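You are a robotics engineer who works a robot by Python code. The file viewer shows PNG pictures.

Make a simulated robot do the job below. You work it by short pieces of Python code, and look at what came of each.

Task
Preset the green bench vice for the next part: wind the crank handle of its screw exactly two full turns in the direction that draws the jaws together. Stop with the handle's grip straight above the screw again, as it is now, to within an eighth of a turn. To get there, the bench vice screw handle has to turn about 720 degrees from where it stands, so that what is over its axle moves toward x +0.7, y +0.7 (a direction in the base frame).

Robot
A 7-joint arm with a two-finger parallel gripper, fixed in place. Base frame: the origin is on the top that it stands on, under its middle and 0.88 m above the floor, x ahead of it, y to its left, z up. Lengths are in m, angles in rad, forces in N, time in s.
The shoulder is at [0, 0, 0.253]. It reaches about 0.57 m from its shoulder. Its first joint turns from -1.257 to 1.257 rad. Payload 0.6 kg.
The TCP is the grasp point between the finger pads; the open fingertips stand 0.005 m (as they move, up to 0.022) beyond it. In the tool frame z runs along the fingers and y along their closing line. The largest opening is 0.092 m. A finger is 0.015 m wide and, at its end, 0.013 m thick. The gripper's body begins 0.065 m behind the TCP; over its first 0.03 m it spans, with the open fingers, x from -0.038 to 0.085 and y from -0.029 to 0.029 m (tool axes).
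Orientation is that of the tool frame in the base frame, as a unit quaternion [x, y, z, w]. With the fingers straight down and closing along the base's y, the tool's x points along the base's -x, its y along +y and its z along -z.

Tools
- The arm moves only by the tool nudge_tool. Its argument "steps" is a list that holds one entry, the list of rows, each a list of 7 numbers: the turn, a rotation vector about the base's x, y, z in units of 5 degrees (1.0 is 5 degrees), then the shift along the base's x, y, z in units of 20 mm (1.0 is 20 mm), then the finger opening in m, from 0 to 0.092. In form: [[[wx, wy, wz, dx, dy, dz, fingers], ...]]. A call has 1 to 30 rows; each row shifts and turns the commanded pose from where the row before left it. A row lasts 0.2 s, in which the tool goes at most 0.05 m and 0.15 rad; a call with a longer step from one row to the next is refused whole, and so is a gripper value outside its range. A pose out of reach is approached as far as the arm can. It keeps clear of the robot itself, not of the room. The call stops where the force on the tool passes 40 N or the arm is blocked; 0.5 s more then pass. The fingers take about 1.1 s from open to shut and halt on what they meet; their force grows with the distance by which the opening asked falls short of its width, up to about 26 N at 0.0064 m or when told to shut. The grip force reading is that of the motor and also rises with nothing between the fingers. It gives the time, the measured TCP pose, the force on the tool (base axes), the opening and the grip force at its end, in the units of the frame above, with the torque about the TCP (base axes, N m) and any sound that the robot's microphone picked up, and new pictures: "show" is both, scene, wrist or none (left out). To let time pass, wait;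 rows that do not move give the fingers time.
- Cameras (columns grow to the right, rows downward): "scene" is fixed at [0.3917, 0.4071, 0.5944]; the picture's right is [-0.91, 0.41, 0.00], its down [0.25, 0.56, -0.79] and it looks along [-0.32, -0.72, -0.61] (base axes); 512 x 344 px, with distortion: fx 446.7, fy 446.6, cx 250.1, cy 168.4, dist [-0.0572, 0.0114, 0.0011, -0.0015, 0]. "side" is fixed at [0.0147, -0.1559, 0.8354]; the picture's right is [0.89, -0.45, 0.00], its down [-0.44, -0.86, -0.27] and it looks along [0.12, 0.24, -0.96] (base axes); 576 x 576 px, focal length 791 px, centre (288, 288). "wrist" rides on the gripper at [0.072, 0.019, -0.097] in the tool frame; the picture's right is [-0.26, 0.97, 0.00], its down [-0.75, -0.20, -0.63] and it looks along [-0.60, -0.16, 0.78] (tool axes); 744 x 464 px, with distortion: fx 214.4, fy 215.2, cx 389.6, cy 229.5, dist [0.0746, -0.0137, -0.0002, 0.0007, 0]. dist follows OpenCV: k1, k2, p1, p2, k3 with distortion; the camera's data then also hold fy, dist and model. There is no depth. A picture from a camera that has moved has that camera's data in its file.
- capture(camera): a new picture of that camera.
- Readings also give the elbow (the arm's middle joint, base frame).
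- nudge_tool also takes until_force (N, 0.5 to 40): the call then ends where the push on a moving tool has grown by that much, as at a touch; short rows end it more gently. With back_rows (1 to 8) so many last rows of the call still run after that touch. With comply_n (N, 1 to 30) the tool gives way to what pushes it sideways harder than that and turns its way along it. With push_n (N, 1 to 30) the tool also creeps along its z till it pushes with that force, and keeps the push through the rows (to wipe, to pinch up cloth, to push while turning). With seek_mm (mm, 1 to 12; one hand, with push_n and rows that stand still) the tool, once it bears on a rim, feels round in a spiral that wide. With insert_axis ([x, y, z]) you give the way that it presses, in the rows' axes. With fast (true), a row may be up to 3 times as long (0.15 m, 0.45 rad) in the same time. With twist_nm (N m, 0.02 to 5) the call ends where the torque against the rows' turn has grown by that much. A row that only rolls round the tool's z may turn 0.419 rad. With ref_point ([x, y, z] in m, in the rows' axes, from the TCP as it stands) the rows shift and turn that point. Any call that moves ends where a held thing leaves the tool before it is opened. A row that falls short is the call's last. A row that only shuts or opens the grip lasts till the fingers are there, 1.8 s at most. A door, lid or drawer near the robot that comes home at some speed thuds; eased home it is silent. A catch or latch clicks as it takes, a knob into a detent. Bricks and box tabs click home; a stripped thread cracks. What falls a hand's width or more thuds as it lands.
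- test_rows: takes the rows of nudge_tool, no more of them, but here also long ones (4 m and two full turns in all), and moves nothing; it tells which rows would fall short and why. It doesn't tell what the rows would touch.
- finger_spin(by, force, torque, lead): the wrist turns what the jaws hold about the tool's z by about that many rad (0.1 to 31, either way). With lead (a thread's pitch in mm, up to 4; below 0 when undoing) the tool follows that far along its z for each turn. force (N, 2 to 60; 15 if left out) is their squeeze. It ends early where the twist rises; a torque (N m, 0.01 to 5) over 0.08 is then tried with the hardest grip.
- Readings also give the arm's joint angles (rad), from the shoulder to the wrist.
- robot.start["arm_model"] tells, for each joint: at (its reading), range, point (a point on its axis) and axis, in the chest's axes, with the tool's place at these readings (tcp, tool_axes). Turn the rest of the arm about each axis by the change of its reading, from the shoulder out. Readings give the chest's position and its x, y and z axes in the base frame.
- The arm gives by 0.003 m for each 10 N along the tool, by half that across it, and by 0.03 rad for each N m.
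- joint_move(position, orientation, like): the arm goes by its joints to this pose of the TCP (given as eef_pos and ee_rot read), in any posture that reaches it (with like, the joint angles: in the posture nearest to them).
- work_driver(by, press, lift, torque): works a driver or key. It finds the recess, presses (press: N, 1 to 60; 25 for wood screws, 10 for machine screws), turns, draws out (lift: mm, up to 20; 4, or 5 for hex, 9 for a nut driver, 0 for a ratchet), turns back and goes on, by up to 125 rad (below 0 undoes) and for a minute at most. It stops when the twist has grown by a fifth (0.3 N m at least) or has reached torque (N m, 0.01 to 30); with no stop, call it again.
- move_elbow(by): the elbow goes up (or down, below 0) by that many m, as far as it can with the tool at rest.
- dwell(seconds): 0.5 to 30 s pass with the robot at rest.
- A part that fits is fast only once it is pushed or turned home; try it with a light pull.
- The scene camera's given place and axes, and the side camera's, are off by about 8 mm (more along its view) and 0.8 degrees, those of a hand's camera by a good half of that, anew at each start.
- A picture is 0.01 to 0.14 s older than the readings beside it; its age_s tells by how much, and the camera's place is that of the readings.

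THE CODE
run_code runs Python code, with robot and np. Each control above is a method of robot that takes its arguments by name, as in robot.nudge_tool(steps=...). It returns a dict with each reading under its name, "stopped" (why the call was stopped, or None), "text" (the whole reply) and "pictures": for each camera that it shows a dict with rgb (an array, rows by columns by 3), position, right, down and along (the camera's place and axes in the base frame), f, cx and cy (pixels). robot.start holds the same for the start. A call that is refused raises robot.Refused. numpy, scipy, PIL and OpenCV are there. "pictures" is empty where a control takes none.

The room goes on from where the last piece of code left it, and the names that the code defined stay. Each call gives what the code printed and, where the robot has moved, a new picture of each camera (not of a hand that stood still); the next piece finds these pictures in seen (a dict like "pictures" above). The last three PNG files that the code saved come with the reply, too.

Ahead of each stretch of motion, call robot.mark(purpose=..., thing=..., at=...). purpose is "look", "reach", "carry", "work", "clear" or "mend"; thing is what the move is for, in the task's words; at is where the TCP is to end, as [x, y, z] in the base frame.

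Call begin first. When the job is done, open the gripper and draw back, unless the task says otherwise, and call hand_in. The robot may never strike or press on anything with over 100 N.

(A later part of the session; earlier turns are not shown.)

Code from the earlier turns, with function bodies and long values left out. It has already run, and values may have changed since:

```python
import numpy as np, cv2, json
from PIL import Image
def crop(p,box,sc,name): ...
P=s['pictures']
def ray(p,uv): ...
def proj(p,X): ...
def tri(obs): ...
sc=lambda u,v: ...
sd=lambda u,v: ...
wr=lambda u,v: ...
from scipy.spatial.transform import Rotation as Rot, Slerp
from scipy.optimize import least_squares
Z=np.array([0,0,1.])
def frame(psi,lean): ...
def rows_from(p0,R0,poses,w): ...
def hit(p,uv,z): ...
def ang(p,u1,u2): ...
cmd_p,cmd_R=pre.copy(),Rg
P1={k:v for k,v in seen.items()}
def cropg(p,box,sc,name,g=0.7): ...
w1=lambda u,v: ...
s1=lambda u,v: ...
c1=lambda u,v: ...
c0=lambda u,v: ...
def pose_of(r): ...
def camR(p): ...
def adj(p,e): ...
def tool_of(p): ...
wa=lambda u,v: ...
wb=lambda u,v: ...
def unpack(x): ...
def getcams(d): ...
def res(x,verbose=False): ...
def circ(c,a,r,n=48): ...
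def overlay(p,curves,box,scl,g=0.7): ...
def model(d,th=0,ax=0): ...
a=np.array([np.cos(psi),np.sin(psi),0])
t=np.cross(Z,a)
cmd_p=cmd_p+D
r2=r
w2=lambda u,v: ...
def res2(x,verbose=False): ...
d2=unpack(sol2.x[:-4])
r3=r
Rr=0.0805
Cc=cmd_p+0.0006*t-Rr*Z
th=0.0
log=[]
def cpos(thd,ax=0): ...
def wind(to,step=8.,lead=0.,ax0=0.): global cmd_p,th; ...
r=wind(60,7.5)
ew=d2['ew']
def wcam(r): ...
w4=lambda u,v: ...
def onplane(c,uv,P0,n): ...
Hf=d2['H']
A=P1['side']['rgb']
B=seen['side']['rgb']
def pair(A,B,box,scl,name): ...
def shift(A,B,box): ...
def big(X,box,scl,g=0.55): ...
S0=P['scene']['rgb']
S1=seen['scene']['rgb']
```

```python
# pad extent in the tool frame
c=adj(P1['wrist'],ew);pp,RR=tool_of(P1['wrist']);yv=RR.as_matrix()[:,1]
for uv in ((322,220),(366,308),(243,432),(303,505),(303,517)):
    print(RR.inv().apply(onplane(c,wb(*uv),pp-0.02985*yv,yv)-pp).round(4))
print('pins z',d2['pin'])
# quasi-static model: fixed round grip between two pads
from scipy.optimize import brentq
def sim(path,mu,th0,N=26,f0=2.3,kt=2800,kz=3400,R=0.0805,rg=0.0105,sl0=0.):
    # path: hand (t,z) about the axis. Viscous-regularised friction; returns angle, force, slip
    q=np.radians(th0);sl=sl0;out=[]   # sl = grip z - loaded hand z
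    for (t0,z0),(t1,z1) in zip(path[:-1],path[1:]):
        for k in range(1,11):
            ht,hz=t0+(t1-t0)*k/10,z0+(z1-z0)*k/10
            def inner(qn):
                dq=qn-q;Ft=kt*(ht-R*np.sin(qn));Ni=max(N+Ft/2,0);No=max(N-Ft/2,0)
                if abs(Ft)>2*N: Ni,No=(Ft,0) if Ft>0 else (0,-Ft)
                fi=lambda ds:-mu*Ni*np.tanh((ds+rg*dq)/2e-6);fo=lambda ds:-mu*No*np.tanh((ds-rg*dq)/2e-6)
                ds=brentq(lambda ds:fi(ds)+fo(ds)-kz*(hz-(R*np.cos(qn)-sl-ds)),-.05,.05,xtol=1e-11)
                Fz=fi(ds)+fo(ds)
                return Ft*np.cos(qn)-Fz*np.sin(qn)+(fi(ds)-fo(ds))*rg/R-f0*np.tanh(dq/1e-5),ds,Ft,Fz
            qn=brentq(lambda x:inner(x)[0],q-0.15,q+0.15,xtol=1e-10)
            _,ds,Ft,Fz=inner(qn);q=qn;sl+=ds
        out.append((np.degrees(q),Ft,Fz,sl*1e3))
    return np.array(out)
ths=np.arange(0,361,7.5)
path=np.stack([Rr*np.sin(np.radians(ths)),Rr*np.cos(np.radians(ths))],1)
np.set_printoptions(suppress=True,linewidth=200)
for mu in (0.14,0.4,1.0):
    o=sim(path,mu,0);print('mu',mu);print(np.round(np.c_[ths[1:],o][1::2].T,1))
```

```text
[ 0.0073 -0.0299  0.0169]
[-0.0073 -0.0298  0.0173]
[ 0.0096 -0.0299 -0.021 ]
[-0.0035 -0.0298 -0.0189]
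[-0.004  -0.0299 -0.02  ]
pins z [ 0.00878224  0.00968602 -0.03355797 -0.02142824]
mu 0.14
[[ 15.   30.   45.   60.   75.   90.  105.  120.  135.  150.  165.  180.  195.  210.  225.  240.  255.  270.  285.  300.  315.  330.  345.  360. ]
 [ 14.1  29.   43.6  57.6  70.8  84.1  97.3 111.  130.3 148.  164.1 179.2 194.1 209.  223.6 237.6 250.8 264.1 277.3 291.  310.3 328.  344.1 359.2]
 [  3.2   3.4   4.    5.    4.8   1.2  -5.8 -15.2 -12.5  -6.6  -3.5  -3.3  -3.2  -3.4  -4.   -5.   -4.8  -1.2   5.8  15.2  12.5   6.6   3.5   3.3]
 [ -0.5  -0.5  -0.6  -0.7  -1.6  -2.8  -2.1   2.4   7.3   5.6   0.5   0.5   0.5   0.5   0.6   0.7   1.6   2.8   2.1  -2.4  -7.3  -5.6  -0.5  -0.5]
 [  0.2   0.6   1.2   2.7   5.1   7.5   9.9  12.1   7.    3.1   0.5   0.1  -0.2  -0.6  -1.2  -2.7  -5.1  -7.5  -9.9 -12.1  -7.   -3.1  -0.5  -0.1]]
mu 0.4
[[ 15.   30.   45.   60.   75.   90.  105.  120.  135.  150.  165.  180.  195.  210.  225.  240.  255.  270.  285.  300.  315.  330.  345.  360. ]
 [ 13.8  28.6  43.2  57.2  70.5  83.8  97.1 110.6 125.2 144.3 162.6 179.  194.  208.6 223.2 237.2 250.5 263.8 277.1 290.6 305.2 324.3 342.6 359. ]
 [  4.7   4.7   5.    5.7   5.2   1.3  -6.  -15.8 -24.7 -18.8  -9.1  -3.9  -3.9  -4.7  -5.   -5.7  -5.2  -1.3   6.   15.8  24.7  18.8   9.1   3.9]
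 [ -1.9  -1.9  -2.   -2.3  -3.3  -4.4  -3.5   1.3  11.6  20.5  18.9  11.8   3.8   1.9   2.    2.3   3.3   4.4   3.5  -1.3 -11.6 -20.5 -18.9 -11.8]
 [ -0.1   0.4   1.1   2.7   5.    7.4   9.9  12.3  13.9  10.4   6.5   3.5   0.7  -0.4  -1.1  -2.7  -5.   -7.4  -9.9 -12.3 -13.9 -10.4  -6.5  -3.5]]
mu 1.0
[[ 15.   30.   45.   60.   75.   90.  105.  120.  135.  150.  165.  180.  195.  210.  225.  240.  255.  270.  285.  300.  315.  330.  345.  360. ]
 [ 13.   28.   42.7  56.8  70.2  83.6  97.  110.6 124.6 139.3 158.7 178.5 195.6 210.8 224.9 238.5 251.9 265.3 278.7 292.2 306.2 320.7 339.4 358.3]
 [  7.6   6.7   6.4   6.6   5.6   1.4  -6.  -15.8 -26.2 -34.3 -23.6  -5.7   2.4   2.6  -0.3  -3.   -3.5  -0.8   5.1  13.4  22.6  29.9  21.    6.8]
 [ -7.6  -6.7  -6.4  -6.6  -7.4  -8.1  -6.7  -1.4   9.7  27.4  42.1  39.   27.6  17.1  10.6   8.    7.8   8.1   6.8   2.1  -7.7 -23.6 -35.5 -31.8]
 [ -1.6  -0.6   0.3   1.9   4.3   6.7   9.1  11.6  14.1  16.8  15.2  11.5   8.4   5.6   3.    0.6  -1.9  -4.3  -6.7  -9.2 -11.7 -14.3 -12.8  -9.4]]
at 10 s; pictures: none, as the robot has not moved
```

```python
def simv(HT,HZ,mu,f0,q0,sl0,N=26,kt=2800,kz=3400,R=0.0805,rg=0.0105):
    # HT,HZ: (steps,batch)
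    q=np.zeros(HT.shape[1])+q0;sl=np.zeros(HT.shape[1])+sl0;O=[]
    for ht,hz in zip(HT,HZ):
        def f(dq):
            qn=q+dq;sn,cs=np.sin(qn),np.cos(qn);Ft=kt*(ht-R*sn)
            Ni=np.maximum(np.maximum(N+Ft/2,Ft),0);No=Ni-Ft
            A=kz*(hz-R*cs+sl);w=rg*dq
            ds=np.minimum((mu*(Ni+No)-A)/kz,np.maximum(-w,np.minimum((mu*(No-Ni)-A)/kz,np.maximum(w,(-mu*(Ni+No)-A)/kz))))
            Fz=A+kz*ds;df=np.where(ds<0,Fz-2*mu*No,-2*mu*Ni-Fz)
            return Ft*cs-Fz*sn+df*rg/R-f0,ds,Ft,Fz
        lo=np.full_like(q,1e-7);hi=np.full_like(q,0.25)
        for _ in range(22):
            m=(lo+hi)/2;g=f(m)[0]>0;lo=np.where(g,m,lo);hi=np.where(g,hi,m)
        _,ds,Ft,Fz=f(lo);q=q+lo;sl=sl+ds;O.append((np.degrees(q),Ft,Fz,sl*1e3))
    return np.array(O)
MU=np.array([0.14,0.4,0.8,1.2]);F0=np.array([2.3,2.3,2.3,2.3])
from scipy.interpolate import CubicSpline
def evalp(X,kn,tt,start,q0,sl0):
    nb=len(X);K=len(kn)-1
    b=CubicSpline(kn,np.c_[np.full(nb,start[0]),X[:,:K]].T,bc_type='natural')(tt)*1e-3
    l=CubicSpline(kn,np.c_[np.full(nb,start[1]),X[:,K:]].T,bc_type='natural')(tt)*1e-3
    HT=np.repeat(Rr*np.sin(np.radians(tt))[:,None]+b,len(MU),1);HZ=np.repeat(Rr*np.cos(np.radians(tt))[:,None]+l,len(MU),1)
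    return simv(HT,HZ,np.tile(MU,nb),np.tile(F0,nb),q0,sl0).reshape(len(tt),4,nb,len(MU))
kn=np.arange(60,421,30.);tt=np.arange(63,421,3.);K=len(kn)-1
def resid(X):
    O=evalp(X,kn,tt,(0,0),np.radians(57),0.003)
    F=np.hypot(O[:,1],O[:,2]);sl=O[:,3]
    R1=(F/10)**2;R2=np.maximum(sl-12,0)*1.5+np.maximum(-sl-9,0)*1.5
    R3=(O[:,0]-tt[:,None,None]+2)*0.08
    out=np.concatenate([z.transpose(1,0,2).reshape(len(X),-1) for z in (R1,R2,R3)],1)
    return np.c_[out,0.15*np.diff(X[:,:K],2,axis=1),0.15*np.diff(X[:,K:],2,axis=1)]
def jac(x):
    E=np.eye(len(x))*0.05;Rm=resid(np.vstack([x+E,x-E]));return ((Rm[:len(x)]-Rm[len(x):])/0.1).T
xi=np.r_[np.zeros(K),np.interp(kn[1:],[60,90,150,240,340,420],[0,-2,-11,-8,9,8])]
so=least_squares(lambda x:resid(x[None])[0],xi,jac,max_nfev=40)
print(kn[1:]);print(so.x[:K].round(1));print(so.x[K:].round(1))
O=evalp(so.x[None],kn,tt,(0,0),np.radians(57),0.003)
print(tt[4::5])
for i,mu in enumerate(MU): print(mu);print(O[4::5,:,0,i].T.round(1))
```

```text
[ 90. 120. 150. 180. 210. 240. 270. 300. 330. 360. 390. 420.]
[ 3.1 -1.6 -1.6 -4.2 -2.3 -2.8 -1.2  0.5 -0.6 -2.  -1.2  0.1]
[  0.5  -4.1 -10.5  -8.9  -9.   -9.  -10.6  -3.6   1.7   7.4   8.1  10.7]
[ 75.  90. 105. 120. 135. 150. 165. 180. 195. 210. 225. 240. 255. 270. 285. 300. 315. 330. 345. 360. 375. 390. 405. 420.]
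0.14
[[ 74.1  87.3 101.5 117.2 134.9 150.2 166.3 182.2 196.7 210.9 225.9 241.3 254.2 267.1 282.2 298.2 313.3 328.3 342.9 357.7 372.8 388.  403.1 417.7]
 [  7.9   8.9  -0.7  -9.6  -5.3  -4.1  -3.5  -3.2  -3.3  -3.5  -4.1  -5.4  -7.2  -3.6   2.3   4.7   5.2   4.2   3.5   3.3   3.2   3.4   3.9   5. ]
 [ -1.1  -2.7  -2.8   1.3   0.7   0.6   0.5   0.5   0.5   0.5   0.6   0.8   1.3   2.8   2.5   0.9  -0.5  -0.6  -0.4  -0.5  -0.5  -0.5  -0.6  -0.7]
 [  0.3   2.5   5.1   8.    8.2  10.6   9.9   9.1   9.5   9.7   9.9  10.8   9.7   7.4   4.6   1.7  -1.1  -3.1  -5.8  -7.6  -7.5  -6.9  -7.4  -8.1]]
0.4
[[ 74.   88.3 102.6 118.3 134.2 149.3 165.7 181.8 196.3 210.5 225.6 240.9 254.1 267.1 282.2 298.2 313.2 327.8 342.5 357.3 372.4 387.7 402.7 417.3]
 [  8.    8.8   0.2  -7.7  -7.2  -7.   -5.8  -5.   -4.7  -4.7  -5.1  -6.   -7.3  -3.6   2.3   4.7   5.4   5.7   5.3   5.1   4.7   4.7   5.    5.7]
 [ -2.9  -4.6  -4.6  -1.    0.5   2.1   2.3   2.    1.9   1.9   2.    2.4   3.1   4.4   4.    2.5   1.2  -0.2  -0.7  -2.   -1.9  -1.9  -2.   -2.3]
 [ -0.1   0.5   3.1   6.    8.9  11.7  10.6   9.5   9.8   9.9   9.9  10.8  10.1   7.8   5.    2.1  -0.7  -3.4  -6.   -8.1  -7.8  -7.1  -7.4  -8.2]]
0.8
[[ 73.4  89.5 103.7 119.4 135.2 149.9 164.8 181.1 195.8 210.1 225.2 240.7 254.2 267.1 282.3 298.3 313.2 327.7 342.2 356.7 371.9 387.2 402.3 417. ]
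 [  8.7   8.7   1.3  -5.5  -4.6  -4.8  -9.2  -7.6  -6.5  -6.1  -6.1  -6.5  -7.3  -3.6   2.2   4.6   5.3   6.    6.2   7.1   6.8   6.2   6.    6.4]
 [ -5.2  -7.6  -7.4  -4.4  -4.8  -4.9   5.4   6.1   5.2   4.9   4.9   5.2   5.9   7.    6.3   5.    4.1   3.    2.8  -0.8  -5.4  -4.9  -4.8  -5.1]
 [ -0.   -2.    0.6   3.5   6.4   9.1  11.8  10.7  10.6  10.5  10.4  11.3  11.    8.6   5.9   2.9   0.2  -2.5  -5.1  -7.8  -8.6  -7.7  -7.9  -8.6]]
1.2
[[ 72.8  89.6 103.9 119.6 135.2 149.9 164.6 180.4 195.4 209.8 225.  240.5 254.2 267.2 282.4 298.4 313.3 327.6 342.  356.4 371.4 386.9 402.1 416.8]
 [  9.4   8.7   1.4  -5.1  -4.4  -4.9  -9.9 -10.4  -8.1  -7.1  -6.7  -6.8  -7.3  -3.6   2.1   4.4   5.3   6.3   7.    8.6   8.6   7.3   6.8   6.7]
 [ -7.5 -10.4 -10.   -7.1  -8.   -8.6   1.6  12.4   9.8   8.6   8.1   8.2   8.8   9.6   8.7   7.6   7.    6.2   6.2   2.5  -9.1  -8.7  -8.1  -8.1]
 [  0.1  -3.   -0.3   2.5   5.4   8.1  10.8  12.5  11.7  11.4  11.1  12.   11.9   9.5   6.7   3.8   1.   -1.6  -4.2  -6.9  -9.6  -8.6  -8.7  -9.3]]
at 10 s; pictures: none, as the robot has not moved
```

```python
bS=CubicSpline(kn,np.r_[0,so.x[:K]],bc_type='natural');lS=CubicSpline(kn,np.r_[0,so.x[K:]],bc_type='natural')
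bias=lambda x:(float(bS(x))*1e-3,float(lS(x))*1e-3)
def cpos(thd,ax=0):
    q=np.radians(thd);b,l=bias(thd);return Cc+(Rr*np.sin(q)+b)*t+(Rr*np.cos(q)+l)*Z+ax*a
r60=r
r=wind(135,7.5)
S1=r['pictures']['scene']['rgb']
print('jaw',shift(S0,S1,(318,240,358,310)))
pair(S0,S1,(200,235,480,344),5,'b.png')
```

```text
time_s: 12.9
eef_pos: [0.259, 0.0333, -0.0193]
ee_rot: [0.91, -0.377, -0.163, -0.063]
force: [1.8, 3.5, 1.9]
wrist_torque: [-0.12, 0.15, -0.04]
width: 0.0213
grip_force: 26.1
joint angles: [0.288, 1.243, 0.454, 1.388, 0.305, 0.808, -2.621]
elbow: [0.1794, -0.0422, 0.2933]
joints allow a turn about the tool's z of: [6.283, -1.396]
chest position: [-0.0007, 0.0001, 0.2531]
chest axes: [[1.0, 0.0, 0.0], [0.0, 1.0, 0.0], [0.0, 0.0, 1.0]]
stopped None F rad/tan/ax [ 1.3 -4.  -1.2] T a/t/z [-0.19  0.02 -0.04] pos err rad/tan/ax mm [-0.3 -0.5  0.2]
jaw (array([1.71, 0.46]), 0.976)
at 13 s; pictures: scene, wrist, side, a.png, b.png
```

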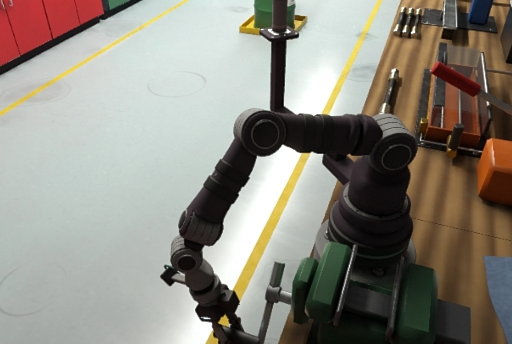

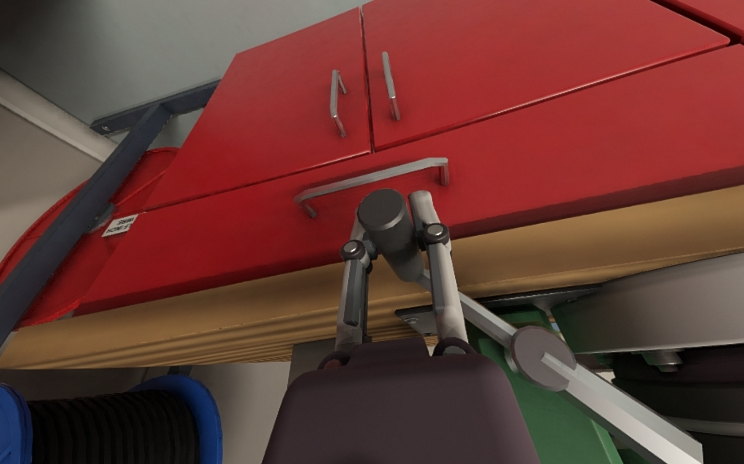

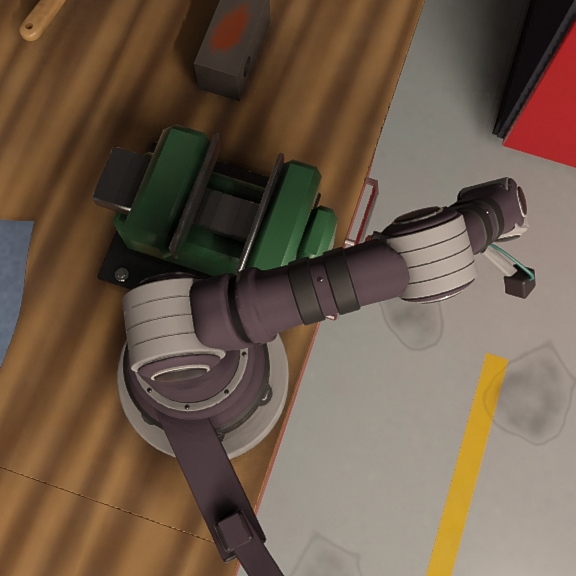

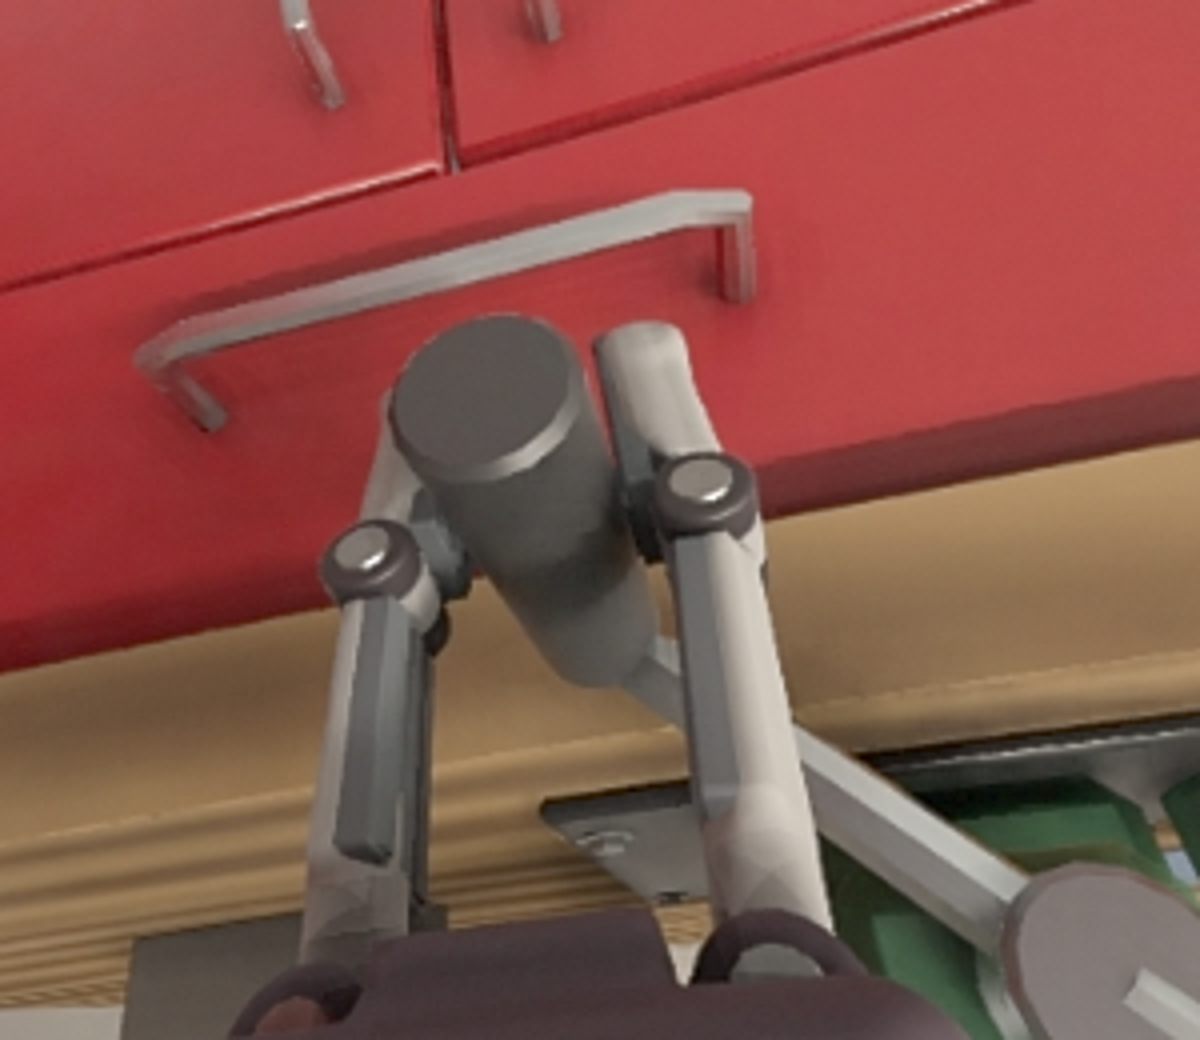

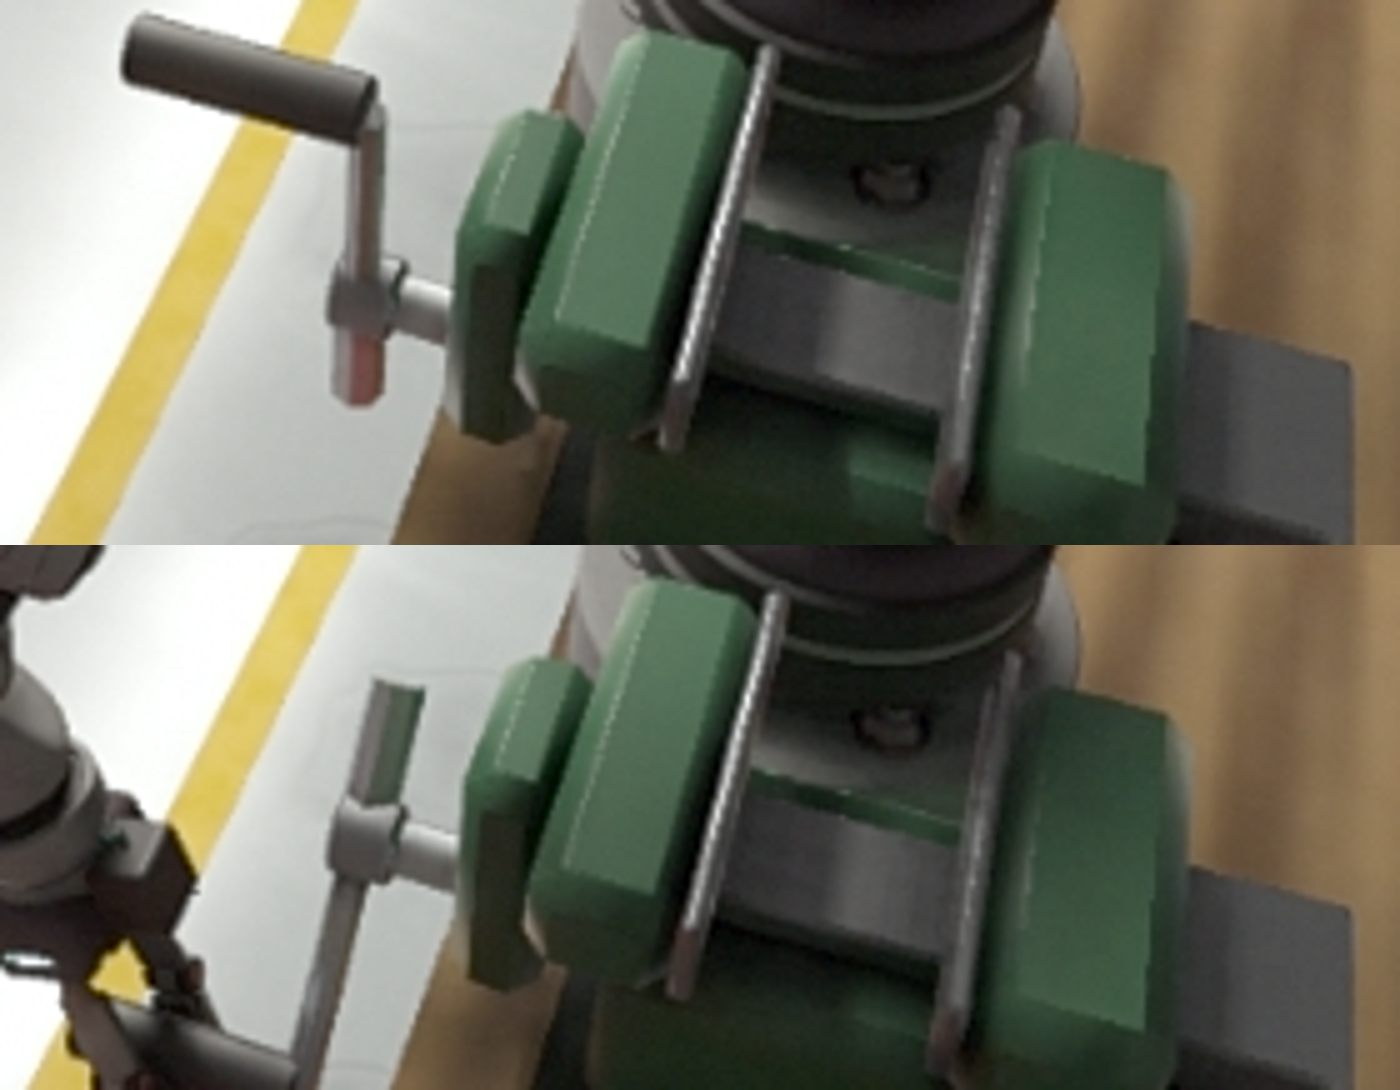

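```python
def seat(rr,uo):
    c=wcam(rr);pp,RR=tool_of(rr['pictures']['wrist'])
    Go=onplane(c,uo,Hf+d2['g1']*a,a);v=Go-Hf-np.array([0,0,0.0009])
    print('R',np.hypot(v@t,v[2]).round(4),'ang',(np.degrees(np.arctan2(v@t,v[2]))%360).round(1),'grip in tool',RR.inv().apply(Go-0.029*a-pp).round(4))
seat(r,w4(483,392))
X,e=tri([(wcam(r),w4(742,203)),(wcam(r60),(436,100)),(wcam(r2),(381,98.5))]);print('drawer pull a,t,z',(X-Hf)@np.stack([a,t,Z],1),e)
print('hub',(onplane(wcam(r),(542,357),Hf+0.0088*a,a)-Hf)@np.stack([a,t,Z],1))
```

```text
R 0.0799 ang 135.0 grip in tool [-0.0018  0.0001 -0.0053]
drawer pull a,t,z [-0.01575548  0.00815274 -0.1657867 ] [0.0001, 0.0007, 0.0006]
hub [0.0088     0.00084355 0.00139691]
at 13 s; pictures: none, as the robot has not moved
```

```python
st=(float(bS(135)),float(lS(135)))
kn2=np.r_[135,np.arange(165,706,30.),735];tt2=np.arange(138,721,3.);K2=len(kn2)-1
def resid2(X):
    O=evalp(X,kn2,tt2,st,np.radians(134.8),0.0084)
    F=np.hypot(O[:,1],O[:,2]);sl=O[:,3]
    R1=(F/10)**2;R2=np.maximum(sl-11.5,0)*1.5+np.maximum(-sl-8,0)*1.5
    wgt=np.full(len(tt2),0.08);wgt[-1]=1.5;off=np.full(len(tt2),2.);off[-1]=0
    R3=(O[:,0]-tt2[:,None,None]+off[:,None,None])*wgt[:,None,None]
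    out=np.concatenate([z.transpose(1,0,2).reshape(len(X),-1) for z in (R1,R2,R3)],1)
    return np.c_[out,0.15*np.diff(X[:,:K2],2,axis=1),0.15*np.diff(X[:,K2:],2,axis=1)]
def jac2(x):
    E=np.eye(len(x))*0.05;Rm=resid2(np.vstack([x+E,x-E]));return ((Rm[:len(x)]-Rm[len(x):])/0.1).T
per=lambda S,x:float(S(x)) if x<=420 else (-float(S(x-180)) if x<=600 else float(S(x-360)))
xi=np.r_[[per(bS,x) for x in kn2[1:]],[per(lS,x) for x in kn2[1:]]]
so2=least_squares(lambda x:resid2(x[None])[0],xi,jac2,max_nfev=25)
print(kn2[1:]);print(so2.x[:K2].round(1));print(so2.x[K2:].round(1))
O=evalp(so2.x[None],kn2,tt2,st,np.radians(134.8),0.0084)
Fm=np.hypot(O[:,1],O[:,2]).max(0)[0];print('maxF',Fm,'slip',O[:,3].min(0),O[:,3].max(0),'end',O[-1,0])
bS2=CubicSpline(kn2,np.r_[st[0],so2.x[:K2]],bc_type='natural');lS2=CubicSpline(kn2,np.r_[st[1],so2.x[K2:]],bc_type='natural')
bias=lambda x:(float(bS2(x))*1e-3,float(lS2(x))*1e-3)
assert Fm.max()<20
r=wind(360,7.8)
S1=r['pictures']['scene']['rgb']
pair(S0,S1,(200,235,480,344),5,'b.png')
```

```text
[165. 195. 225. 255. 285. 315. 345. 375. 405. 435. 465. 495. 525. 555. 585. 615. 645. 675. 705. 735.]
[ 4.6 -7.6 -0.9 -2.6  0.9 -0.8 -0.8 -2.  -1.7  2.4 -0.4  0.9  0.8  3.1  1.1 -1.9  0.6 -0.7  0.7  3.5]
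[ -7.9  -7.2  -7.3 -10.2  -5.9  -2.    3.9   7.2   5.    7.5   4.   -1.2  -7.1 -11.2 -10.4 -11.4  -5.6  -0.6   5.6   9.4]
maxF [ 8.10300017  8.44214786 13.93105215 21.25903808] slip [[-7.95434588 -8.40501913 -8.84947671 -8.96830306]] [[11.34132829 11.76388349 12.76522444 13.98924919]] end [[720.6492531  720.20149681 719.58440996 719.16496138]]
Traceback (most recent call last):
  File "code19", line 22, in <module>
    assert Fm.max()<20
           ^^^^^^^^^^^
AssertionError
at 13 s; pictures: none, as the robot has not moved
```

```python
def basis(x):
    q=np.radians(x);return np.stack([np.cos(q),np.sin(q),np.cos(3*q),np.sin(3*q)],-1)
def bl(X,x):
    B=basis(np.asarray(x,float));b=B@X[:,:4].T;l=B@X[:,4:].T
    B0=basis(np.array(135.));w=np.clip(1-(np.asarray(x,float)-135)/45,0,1)[...,None]
    return b+w*(st[0]-B0@X[:,:4].T),l+w*(st[1]-B0@X[:,4:].T)
def ev3(X,tt):
    b,l=bl(X,tt);nb=len(X)
    HT=np.repeat(Rr*np.sin(np.radians(tt))[:,None]+b*1e-3,len(MU),1);HZ=np.repeat(Rr*np.cos(np.radians(tt))[:,None]+l*1e-3,len(MU),1)
    return simv(HT,HZ,np.tile(MU,nb),np.tile(F0,nb),np.radians(134.8),0.0084,R=0.0802).reshape(len(tt),4,nb,len(MU))
tt3=np.arange(138,541,3.)
def resid3(X):
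    O=ev3(X,tt3);F=np.hypot(O[:,1],O[:,2]);sl=O[:,3]
    R1=(F/10)**2*np.array([1,1,1,0.6]);R2=np.maximum(sl-12,0)+np.maximum(-sl-10,0)
    R3=(O[:,0]-tt3[:,None,None]+1)*0.15
    return np.concatenate([z.transpose(1,0,2).reshape(len(X),-1) for z in (R1,R2,R3)],1)
def jac3(x):
    E=np.eye(len(x))*0.1;Rm=resid3(np.vstack([x+E,x-E]));return ((Rm[:len(x)]-Rm[len(x):])/0.2).T
so3=least_squares(lambda x:resid3(x[None])[0],np.array([2,0,0,0,9,3,0,0.]),jac3,max_nfev=40)
O=ev3(so3.x[None],tt2);xs=np.arange(135,361,15.)
print(so3.x.round(2));print(np.c_[xs,*bl(so3.x[None],xs)].T.round(1))
print('maxF',np.hypot(O[:,1],O[:,2]).max(0)[0],'slip',O[:,3].min(0),O[:,3].max(0),'end',O[-1,0])
```

```text
[ 1.39  0.34 -1.   -0.05  8.27  4.49 -0.37 -2.01]
[[135.  150.  165.  180.  195.  210.  225.  240.  255.  270.  285.  300.  315.  330.  345.  360. ]
 [ -1.8  -1.3  -0.7  -0.4  -0.7  -1.3  -1.9  -2.   -1.4  -0.4   0.7   1.4   1.5   1.1   0.6   0.4]
 [ -8.   -9.3  -9.2  -7.9  -7.5  -7.4  -7.9  -8.4  -8.2  -6.5  -3.4   0.6   4.4   6.9   8.    7.9]]
maxF [ 6.36266433  7.82477562 13.88344302 20.71910267] slip [[ -9.45655381  -9.50586847 -10.41575433 -11.18814294]] [[10.0856287  11.36785243 12.98125579 14.43576332]] end [[719.44692172 718.98707942 718.250939   717.69637567]]
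at 13 s; pictures: none, as the robot has not moved
```

```python
def bias(x):
    b,l=bl(so3.x[None],np.array([x]));return float(b[0,0])*1e-3,float(l[0,0])*1e-3
print(cpos(135)-cmd_p)
r=wind(360,7.8)
S1=r['pictures']['scene']['rgb']
pair(S0,S1,(200,235,480,344),5,'b.png')
```

```text
[0. 0. 0.]
time_s: 17.7
eef_pos: [0.1717, -0.0529, 0.065]
ee_rot: [0.911, -0.375, -0.161, -0.058]
force: [4.8, 3.6, 0.6]
wrist_torque: [-0.04, 0.05, 0.03]
width: 0.0099
grip_force: 22.7
joint angles: [0.75, 0.661, 0.457, 2.035, 0.211, 0.812, -2.829]
elbow: [0.1012, -0.0842, 0.3891]
joints allow a turn about the tool's z of: [6.109, -0.175]
chest position: [-0.0007, 0.0001, 0.2531]
chest axes: [[1.0, 0.0, 0.0], [0.0, 1.0, 0.0], [0.0, 0.0, 1.0]]
stops so far: 1, the hardest at 45 N
stopped in row 23: the force on the tool passed its limit at 45 N (the readings are from after the stop); the commanded pose is now the measured one
stopped stopped in row 23: the force on the tool passed its limit at 45 N (the readings are from after the stop); the commanded pose is now the measured one F rad/tan/ax [0.6 5.9 0.9] T a/t/z [-0.06  0.01  0.03] pos err rad/tan/ax mm [-68.4 -67.8  -1. ]
at 18 s; hardest force stop 45 N; pictures: scene, wrist, side, a.png, b.png
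```

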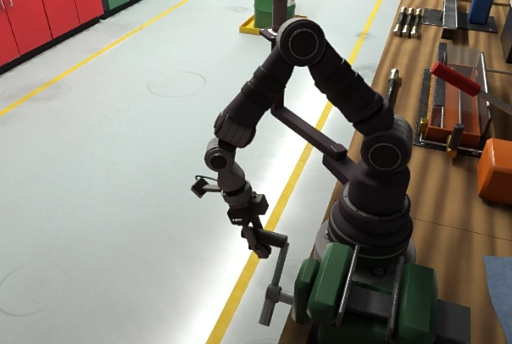

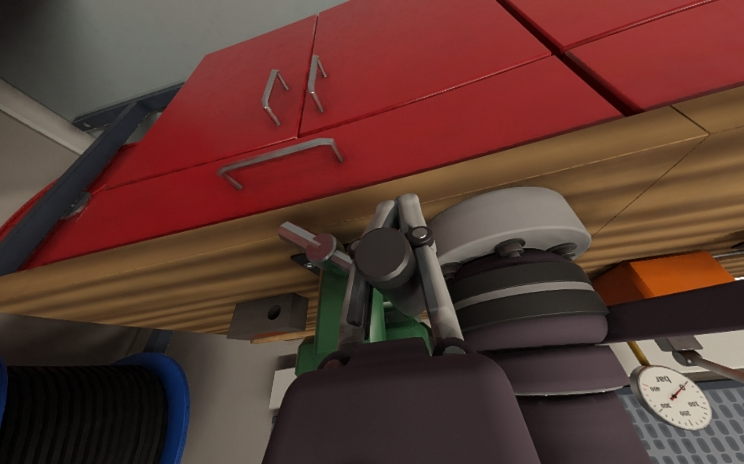

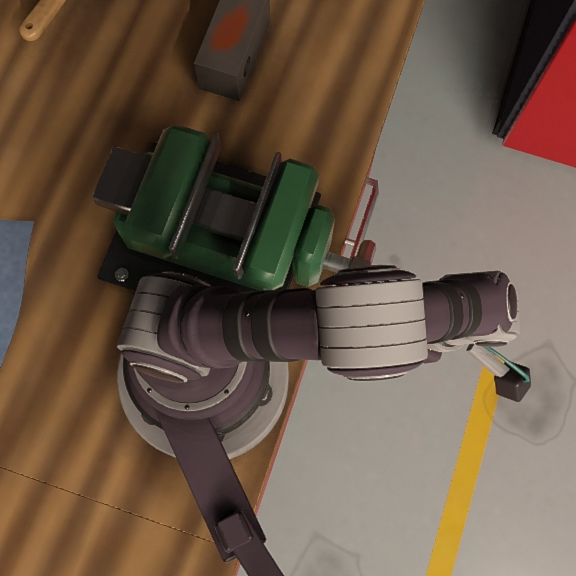

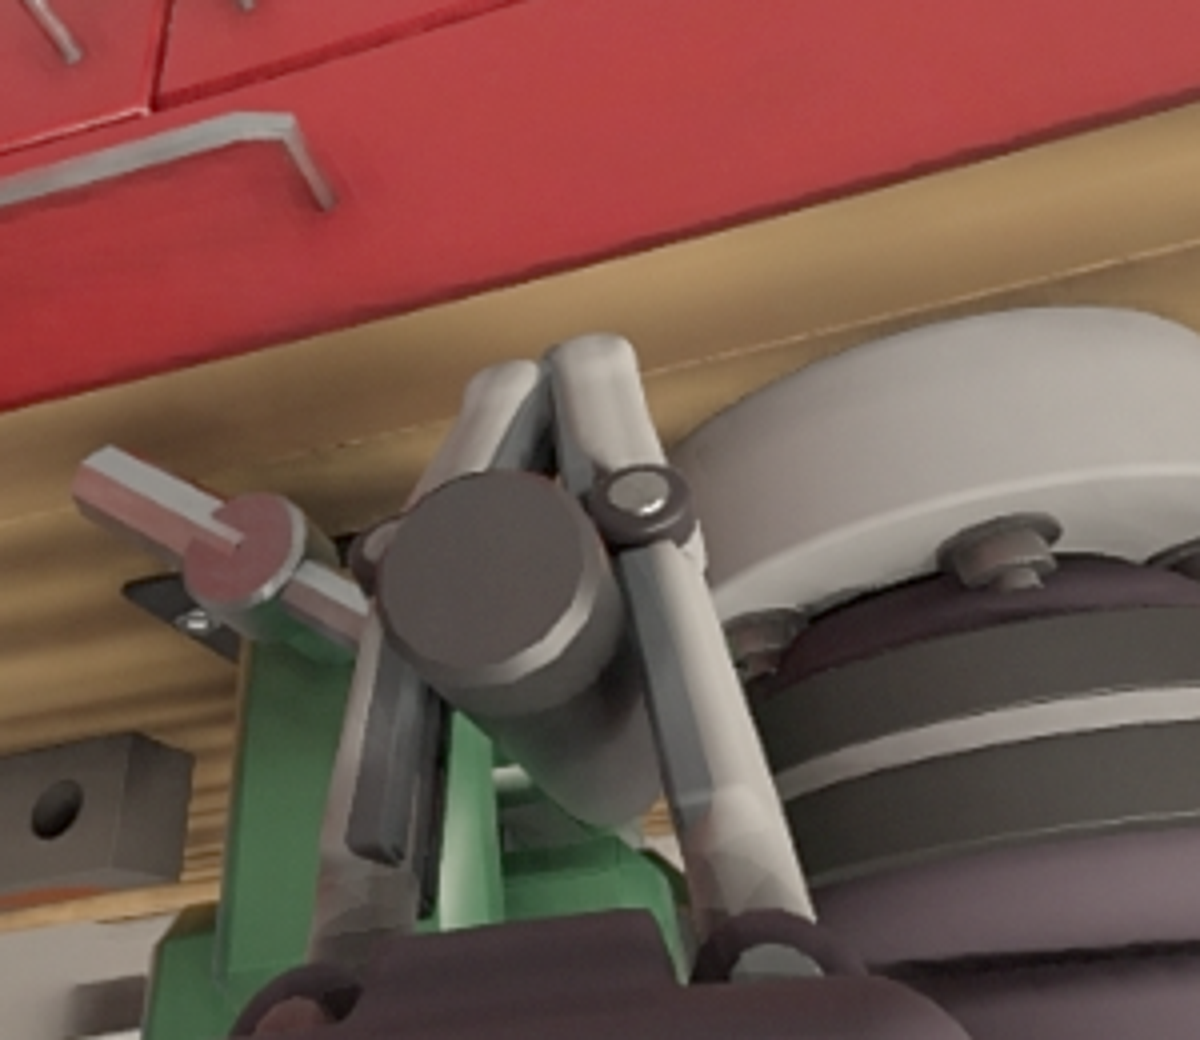

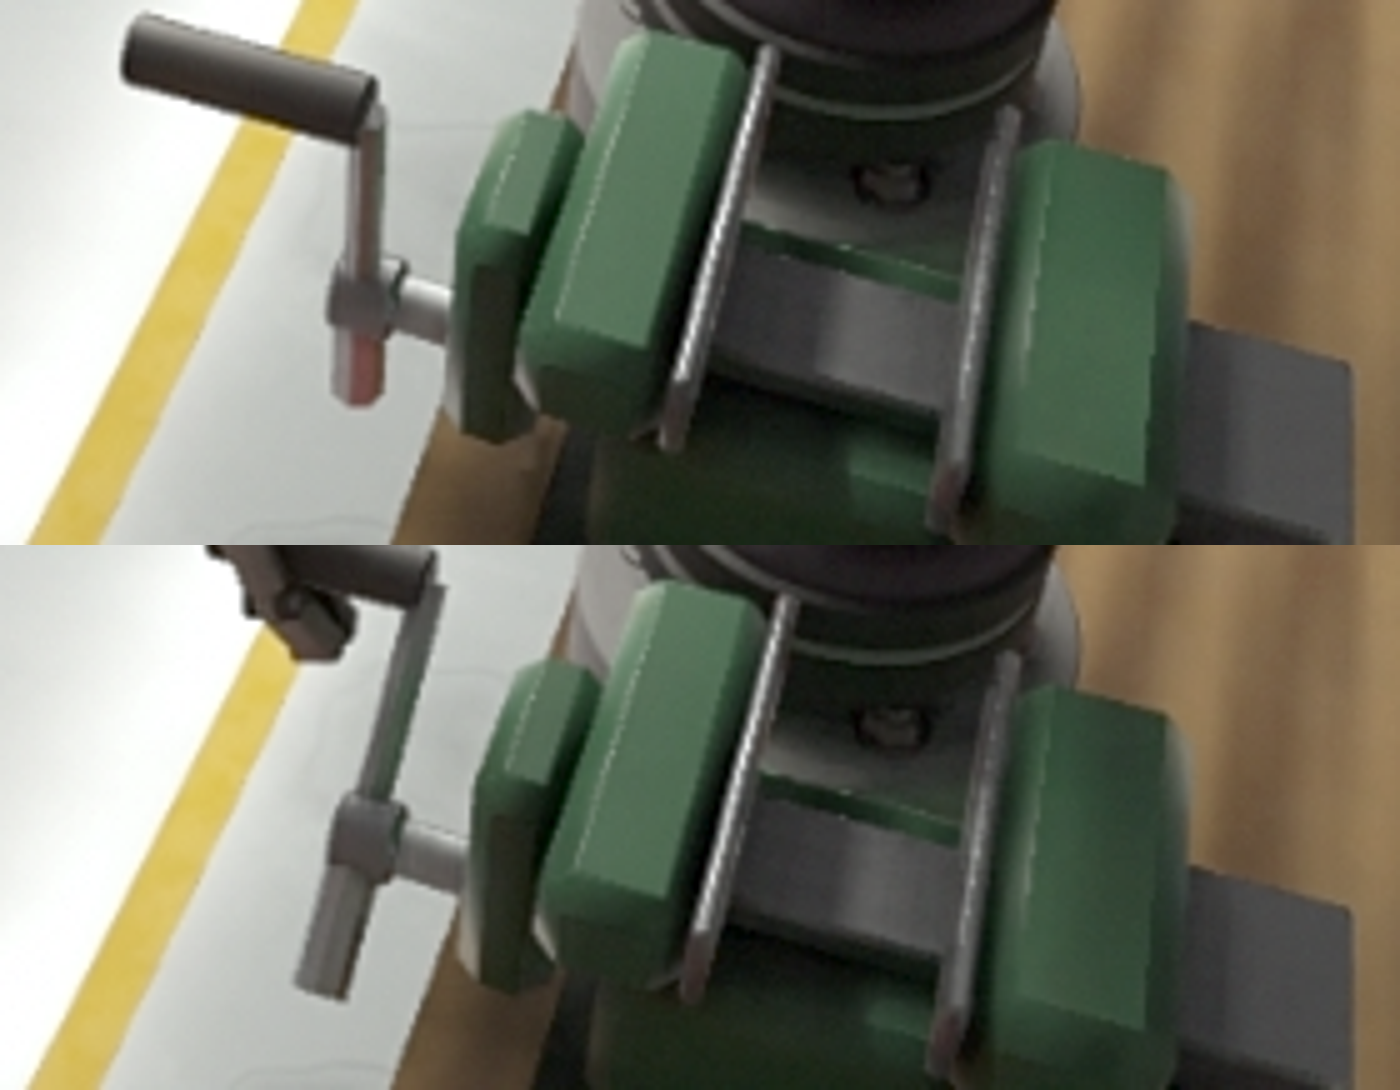

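```python
r5=r
seat(r,w4(487,580))
c=wcam(r);pp,RR=tool_of(r['pictures']['wrist'])
print('tool',(pp-Hf)@np.stack([a,t,Z],1),'eef',(np.array(r['eef_pos'])-Hf)@np.stack([a,t,Z],1),'rot err',(Rot.from_quat(r['ee_rot'])*cmd_R.inv()).as_rotvec())
print('hub',(onplane(c,w4(238,547),Hf+0.0088*a,a)-Hf)@np.stack([a,t,Z],1))
C2=getcams(d2);dd=dict(d2);dd['H']=Hf+np.array([0,0,0.0005])
M=model(dd,np.radians(310))
Image.fromarray(np.hstack([overlay(adj(seen['scene'],d2['esc']),M,(225,210,325,335),7),overlay(c,M,(270,180,470,355),5)])).save('a.png')
print('jaw',shift(S0,seen['scene']['rgb'],(318,240,358,310)))
Image.fromarray(np.hstack([big(rr['pictures']['wrist']['rgb'],(335,175,460,285),4,0.7) for rr in (r3,r60,log[1][1])])).save('b.png')
```

```text
R 0.0804 ang 307.7 grip in tool [-0.0082 -0.0008 -0.0268]
tool [ 0.04283393 -0.06486724  0.0220451 ] eef [ 0.04505971 -0.06431307  0.02212651] rot err [-0.01450608  0.00678922  0.00706208]
hub [0.0088     0.00105391 0.00025312]
jaw (array([3.71, 1.3 ]), 0.986)
at 18 s; pictures: a.png, b.png
```

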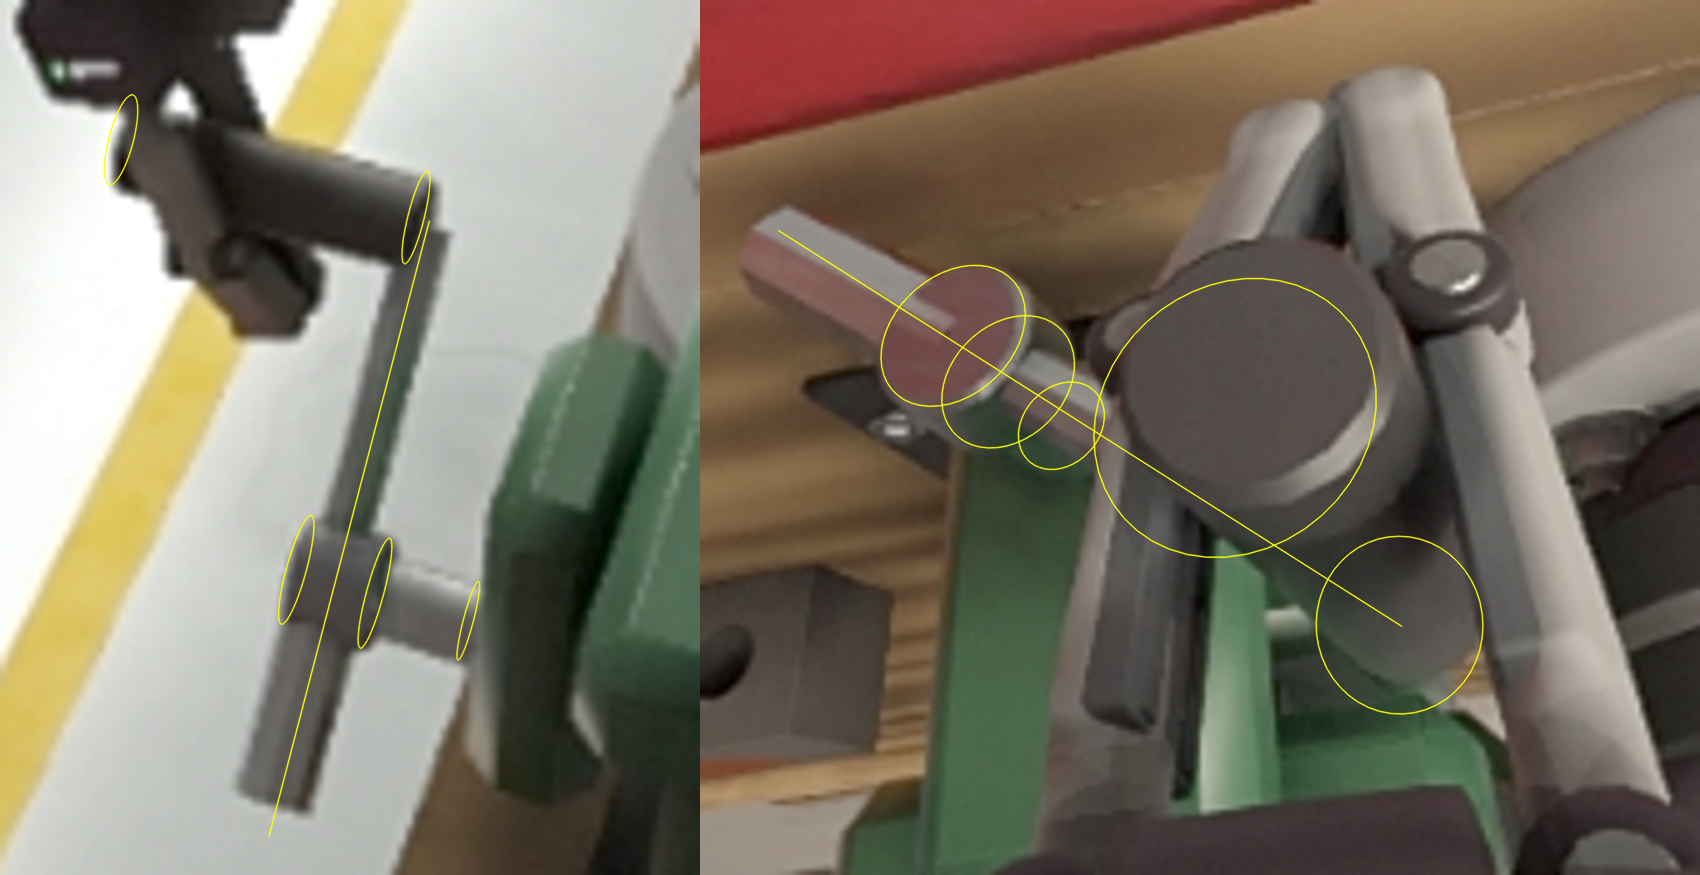

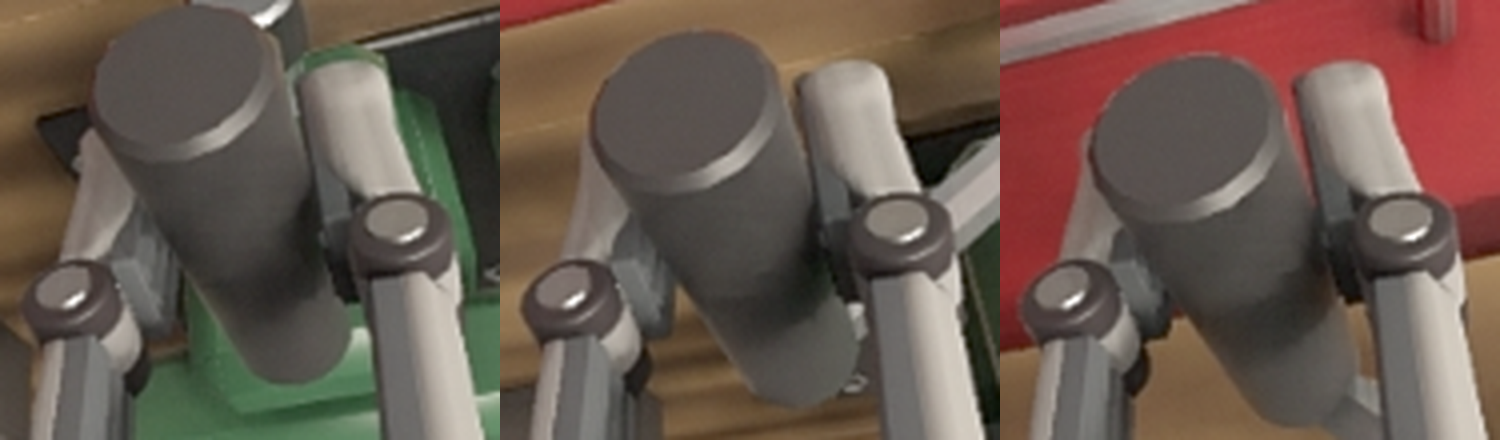

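```python
MU=np.array([0.3,0.6,0.9,1.2]);F0=np.array([2.5,2.5,2.3,2.3]);Rr=0.0802
def bl(X,x):
    B=basis(np.asarray(x,float));return B@X[:,:4].T,B@X[:,4:].T
def ev4(X,tt,N,db=0.):
    b,l=bl(X,tt);nb=len(X)
    HT=np.repeat(Rr*np.sin(np.radians(tt))[:,None]+(b+db)*1e-3,len(MU),1);HZ=np.repeat(Rr*np.cos(np.radians(tt))[:,None]+l*1e-3,len(MU),1)
    return simv(HT,HZ,np.tile(MU,nb),np.tile(F0,nb),np.radians(tt[0]-3),np.repeat(-l[0]*1e-3,len(MU)),N=N,R=0.0802).reshape(len(tt),4,nb,len(MU))
tt4=np.arange(3,400,3.)
best={}
for N in (8,13,26):
    def resid4(X):
        O=ev4(X,tt4,N)[12:];F=np.hypot(O[:,1],O[:,2]);sl=O[:,3]
        R1=(F/10)**2*np.array([1,1,1,0.6]);R2=np.maximum(np.abs(sl)-6.3,0)*1.5
        R3=(O[:,0]-tt4[12:,None,None]+1)*0.1
        return np.concatenate([z.transpose(1,0,2).reshape(len(X),-1) for z in (R1,R2,R3)],1)
    def jac4(x):
        E=np.eye(len(x))*0.1;Rm=resid4(np.vstack([x+E,x-E]));return ((Rm[:len(x)]-Rm[len(x):])/0.2).T
    so4=least_squares(lambda x:resid4(x[None])[0],np.array([2,1,0,0,5,3,0,0.]),jac4,max_nfev=40);best[N]=so4.x
    xs=np.arange(0,181,15.);print('N',N,so4.x.round(2));print(np.c_[xs,*bl(so4.x[None],xs)].T.round(1))
    for db in (0,1.2):
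        O=ev4(so4.x[None],tt4,N,db)[12:]
        print(' db',db,'maxF',np.hypot(O[:,1],O[:,2]).max(0)[0].round(1),'slip',O[:,3].min(0).round(1),O[:,3].max(0).round(1))
```

```text
N 8 [ 0.29  0.67 -0.8  -0.64  3.01  0.98 -1.29 -1.61]
[[  0.   15.   30.   45.   60.   75.   90.  105.  120.  135.  150.  165.  180. ]
 [ -0.5  -0.6  -0.1   0.8   1.5   1.7   1.3   0.5  -0.4  -0.8  -0.6   0.    0.5]
 [  1.7   1.1   1.5   2.6   3.6   3.8   2.6   0.4  -1.9  -3.5  -3.7  -2.9  -1.7]]
 db 0 maxF [ 8.  10.1 11.2 12.6] slip [[-6.3 -7.1 -6.9 -7.1]] [[6.3 7.1 6.9 7.1]]
 db 1.2 maxF [13.2 16.9 28.8 42.4] slip [[ -8.1 -14.4 -18.1 -20.1]] [[5.5 4.2 3.4 3.5]]
N 13 [ 0.96  1.5  -0.37 -0.31  2.61  1.05 -0.53 -1.7 ]
[[  0.   15.   30.   45.   60.   75.   90.  105.  120.  135.  150.  165.  180. ]
 [  0.6   0.8   1.3   1.8   2.1   2.2   1.8   1.2   0.5  -0.1  -0.4  -0.5  -0.6]
 [  2.1   1.2   1.1   1.8   2.7   3.3   2.7   1.2  -0.9  -2.7  -3.4  -3.1  -2.1]]
 db 0 maxF [ 8.3 11.5 12.8 14.7] slip [[-6.4 -7.3 -7.1 -7.3]] [[6.4 7.3 7.1 7.3]]
 db 1.2 maxF [13.8 21.1 32.4 41.7] slip [[ -8.5 -13.4 -17.7 -19.9]] [[5.2 3.  3.  3.4]]
N 26 [ 0.63  0.01  0.07 -3.06  4.56  1.94 -1.72 -1.8 ]
[[  0.   15.   30.   45.   60.   75.   90.  105.  120.  135.  150.  165.  180. ]
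 [  0.7  -1.5  -2.5  -1.8   0.3   2.3   3.1   2.1  -0.2  -2.6  -3.6  -2.8  -0.7]
 [  2.8   2.4   3.1   4.5   5.7   5.5   3.7   0.7  -2.3  -4.3  -4.8  -4.   -2.8]]
 db 0 maxF [ 9.8 13.8 16.1 18.4] slip [[-6.1 -7.2 -7.6 -8.2]] [[6.1 7.2 7.6 8.2]]
 db 1.2 maxF [14.9 21.4 31.1 44.1] slip [[ -8.4 -11.9 -15.1 -17.7]] [[5.1 3.7 2.7 3.3]]
at 18 s; pictures: none, as the robot has not moved
```

```python
cases=np.array([(mu,db,dr,N) for mu in (0.35,0.7,1.1) for db,dr in ((0,0),(1.0,-0.7),(-1.0,0.5)) for N in (8,14)])
def basis(x):
    q=np.radians(x);return np.stack([np.cos(q),np.sin(q),np.cos(3*q),np.sin(3*q),np.cos(5*q),np.sin(5*q)],-1)
def bl(X,x):
    B=basis(np.asarray(x,float));return B@X[:,:6].T,B@X[:,6:].T
def ev5(X,tt,cases=cases):
    b,l=bl(X,tt);nb=len(X);nc=len(cases);c=np.tile(cases,(nb,1))
    Rk=Rr+c[:,2]*1e-3
    HT=np.sin(np.radians(tt))[:,None]*Rk+(np.repeat(b,nc,1)+c[:,1])*1e-3;HZ=np.cos(np.radians(tt))[:,None]*Rk+np.repeat(l,nc,1)*1e-3
    return simv(HT,HZ,c[:,0],2.4,np.radians(tt[0]-3),np.repeat(-l[0]*1e-3,nc),N=c[:,3],R=0.0802).reshape(len(tt),4,nb,nc)
def resid5(X):
    O=ev5(X,tt4)[12:];F=np.hypot(O[:,1],O[:,2]);sl=O[:,3]
    R1=(F/12)**2;R2=np.maximum(np.abs(sl)-7,0)*1.5
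    R3=(O[:,0]-tt4[12:,None,None]+1)*0.1
    out=np.concatenate([z.transpose(1,0,2).reshape(len(X),-1) for z in (R1,R2,R3)],1)
    return np.c_[out,3*X[:,[4,5,10,11]]]
def jac5(x):
    E=np.eye(len(x))*0.1;Rm=resid5(np.vstack([x+E,x-E]));return ((Rm[:len(x)]-Rm[len(x):])/0.2).T
xs=np.arange(0,181,15.)
bi=np.array([1.5,1.5,2,2.5,3,3.5,3.5,2,0,-1,-1.5,-1.5,-1.5]);li=np.array([6.5,6.5,6.5,6.5,6.5,6.5,5.5,2.8,0,-2.7,-5.5,-6.5,-6.5])
xi=np.r_[np.linalg.lstsq(basis(xs),bi,rcond=None)[0],np.linalg.lstsq(basis(xs),li,rcond=None)[0]]
so5=least_squares(lambda x:resid5(x[None])[0],xi,jac5,max_nfev=40)
for x in (xi,so5.x):
    print(np.c_[xs,*bl(x[None],xs)].T.round(1))
    O=ev5(x[None],tt4)[12:]
    print('maxF',np.hypot(O[:,1],O[:,2]).max(0)[0].round(0));print('slip',O[:,3].min(0)[0].round(1));print('    ',O[:,3].max(0)[0].round(1))
```

```text
[[  0.   15.   30.   45.   60.   75.   90.  105.  120.  135.  150.  165.  180. ]
 [  1.5   1.7   2.    2.4   3.1   3.6   3.3   2.    0.2  -1.1  -1.5  -1.5  -1.5]
 [  6.6   6.5   6.4   6.5   6.7   6.4   5.3   3.1   0.   -3.   -5.3  -6.4  -6.6]]
maxF [12. 11. 13. 13. 17. 20. 22. 26. 24. 28. 31. 31. 39. 39. 40. 40. 47. 42.]
slip [-14.7 -12.4 -15.4 -13.9 -11.8 -10.3 -19.6 -18.5 -20.4 -19.5 -18.8 -16.8 -22.7 -22.3 -23.4 -22.6 -22.  -21.5]
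     [14.7 12.4  7.2  6.6 19.  18.1 19.6 18.5  8.9  7.5 22.6 21.8 22.7 22.  18.6  8.5 25.  22.7]
[[  0.   15.   30.   45.   60.   75.   90.  105.  120.  135.  150.  165.  180. ]
 [  5.5   1.4  -3.   -2.8   1.2   4.2   3.2   0.4  -0.7  -0.9  -2.7  -5.5  -5.5]
 [  4.5   4.3   2.3  -0.4  -0.8   1.8   4.2   3.   -1.2  -4.7  -5.4  -4.7  -4.5]]
maxF [13. 13. 13. 14. 16. 16. 12. 13. 14. 17. 15. 16. 12. 15. 18. 23. 24. 20.]
slip [ -6.1  -6.7  -6.6  -7.1  -5.9  -5.9  -6.   -7.   -8.1  -8.9  -6.   -6.2  -6.3  -7.5  -8.3 -10.3  -6.5  -6.6]
     [ 6.1  6.7  6.   6.3  6.4  6.7  6.   7.   5.9  6.1  8.2  7.3  6.3  7.5  5.4  7.3 12.8  9.1]
at 18 s; pictures: none, as the robot has not moved
```

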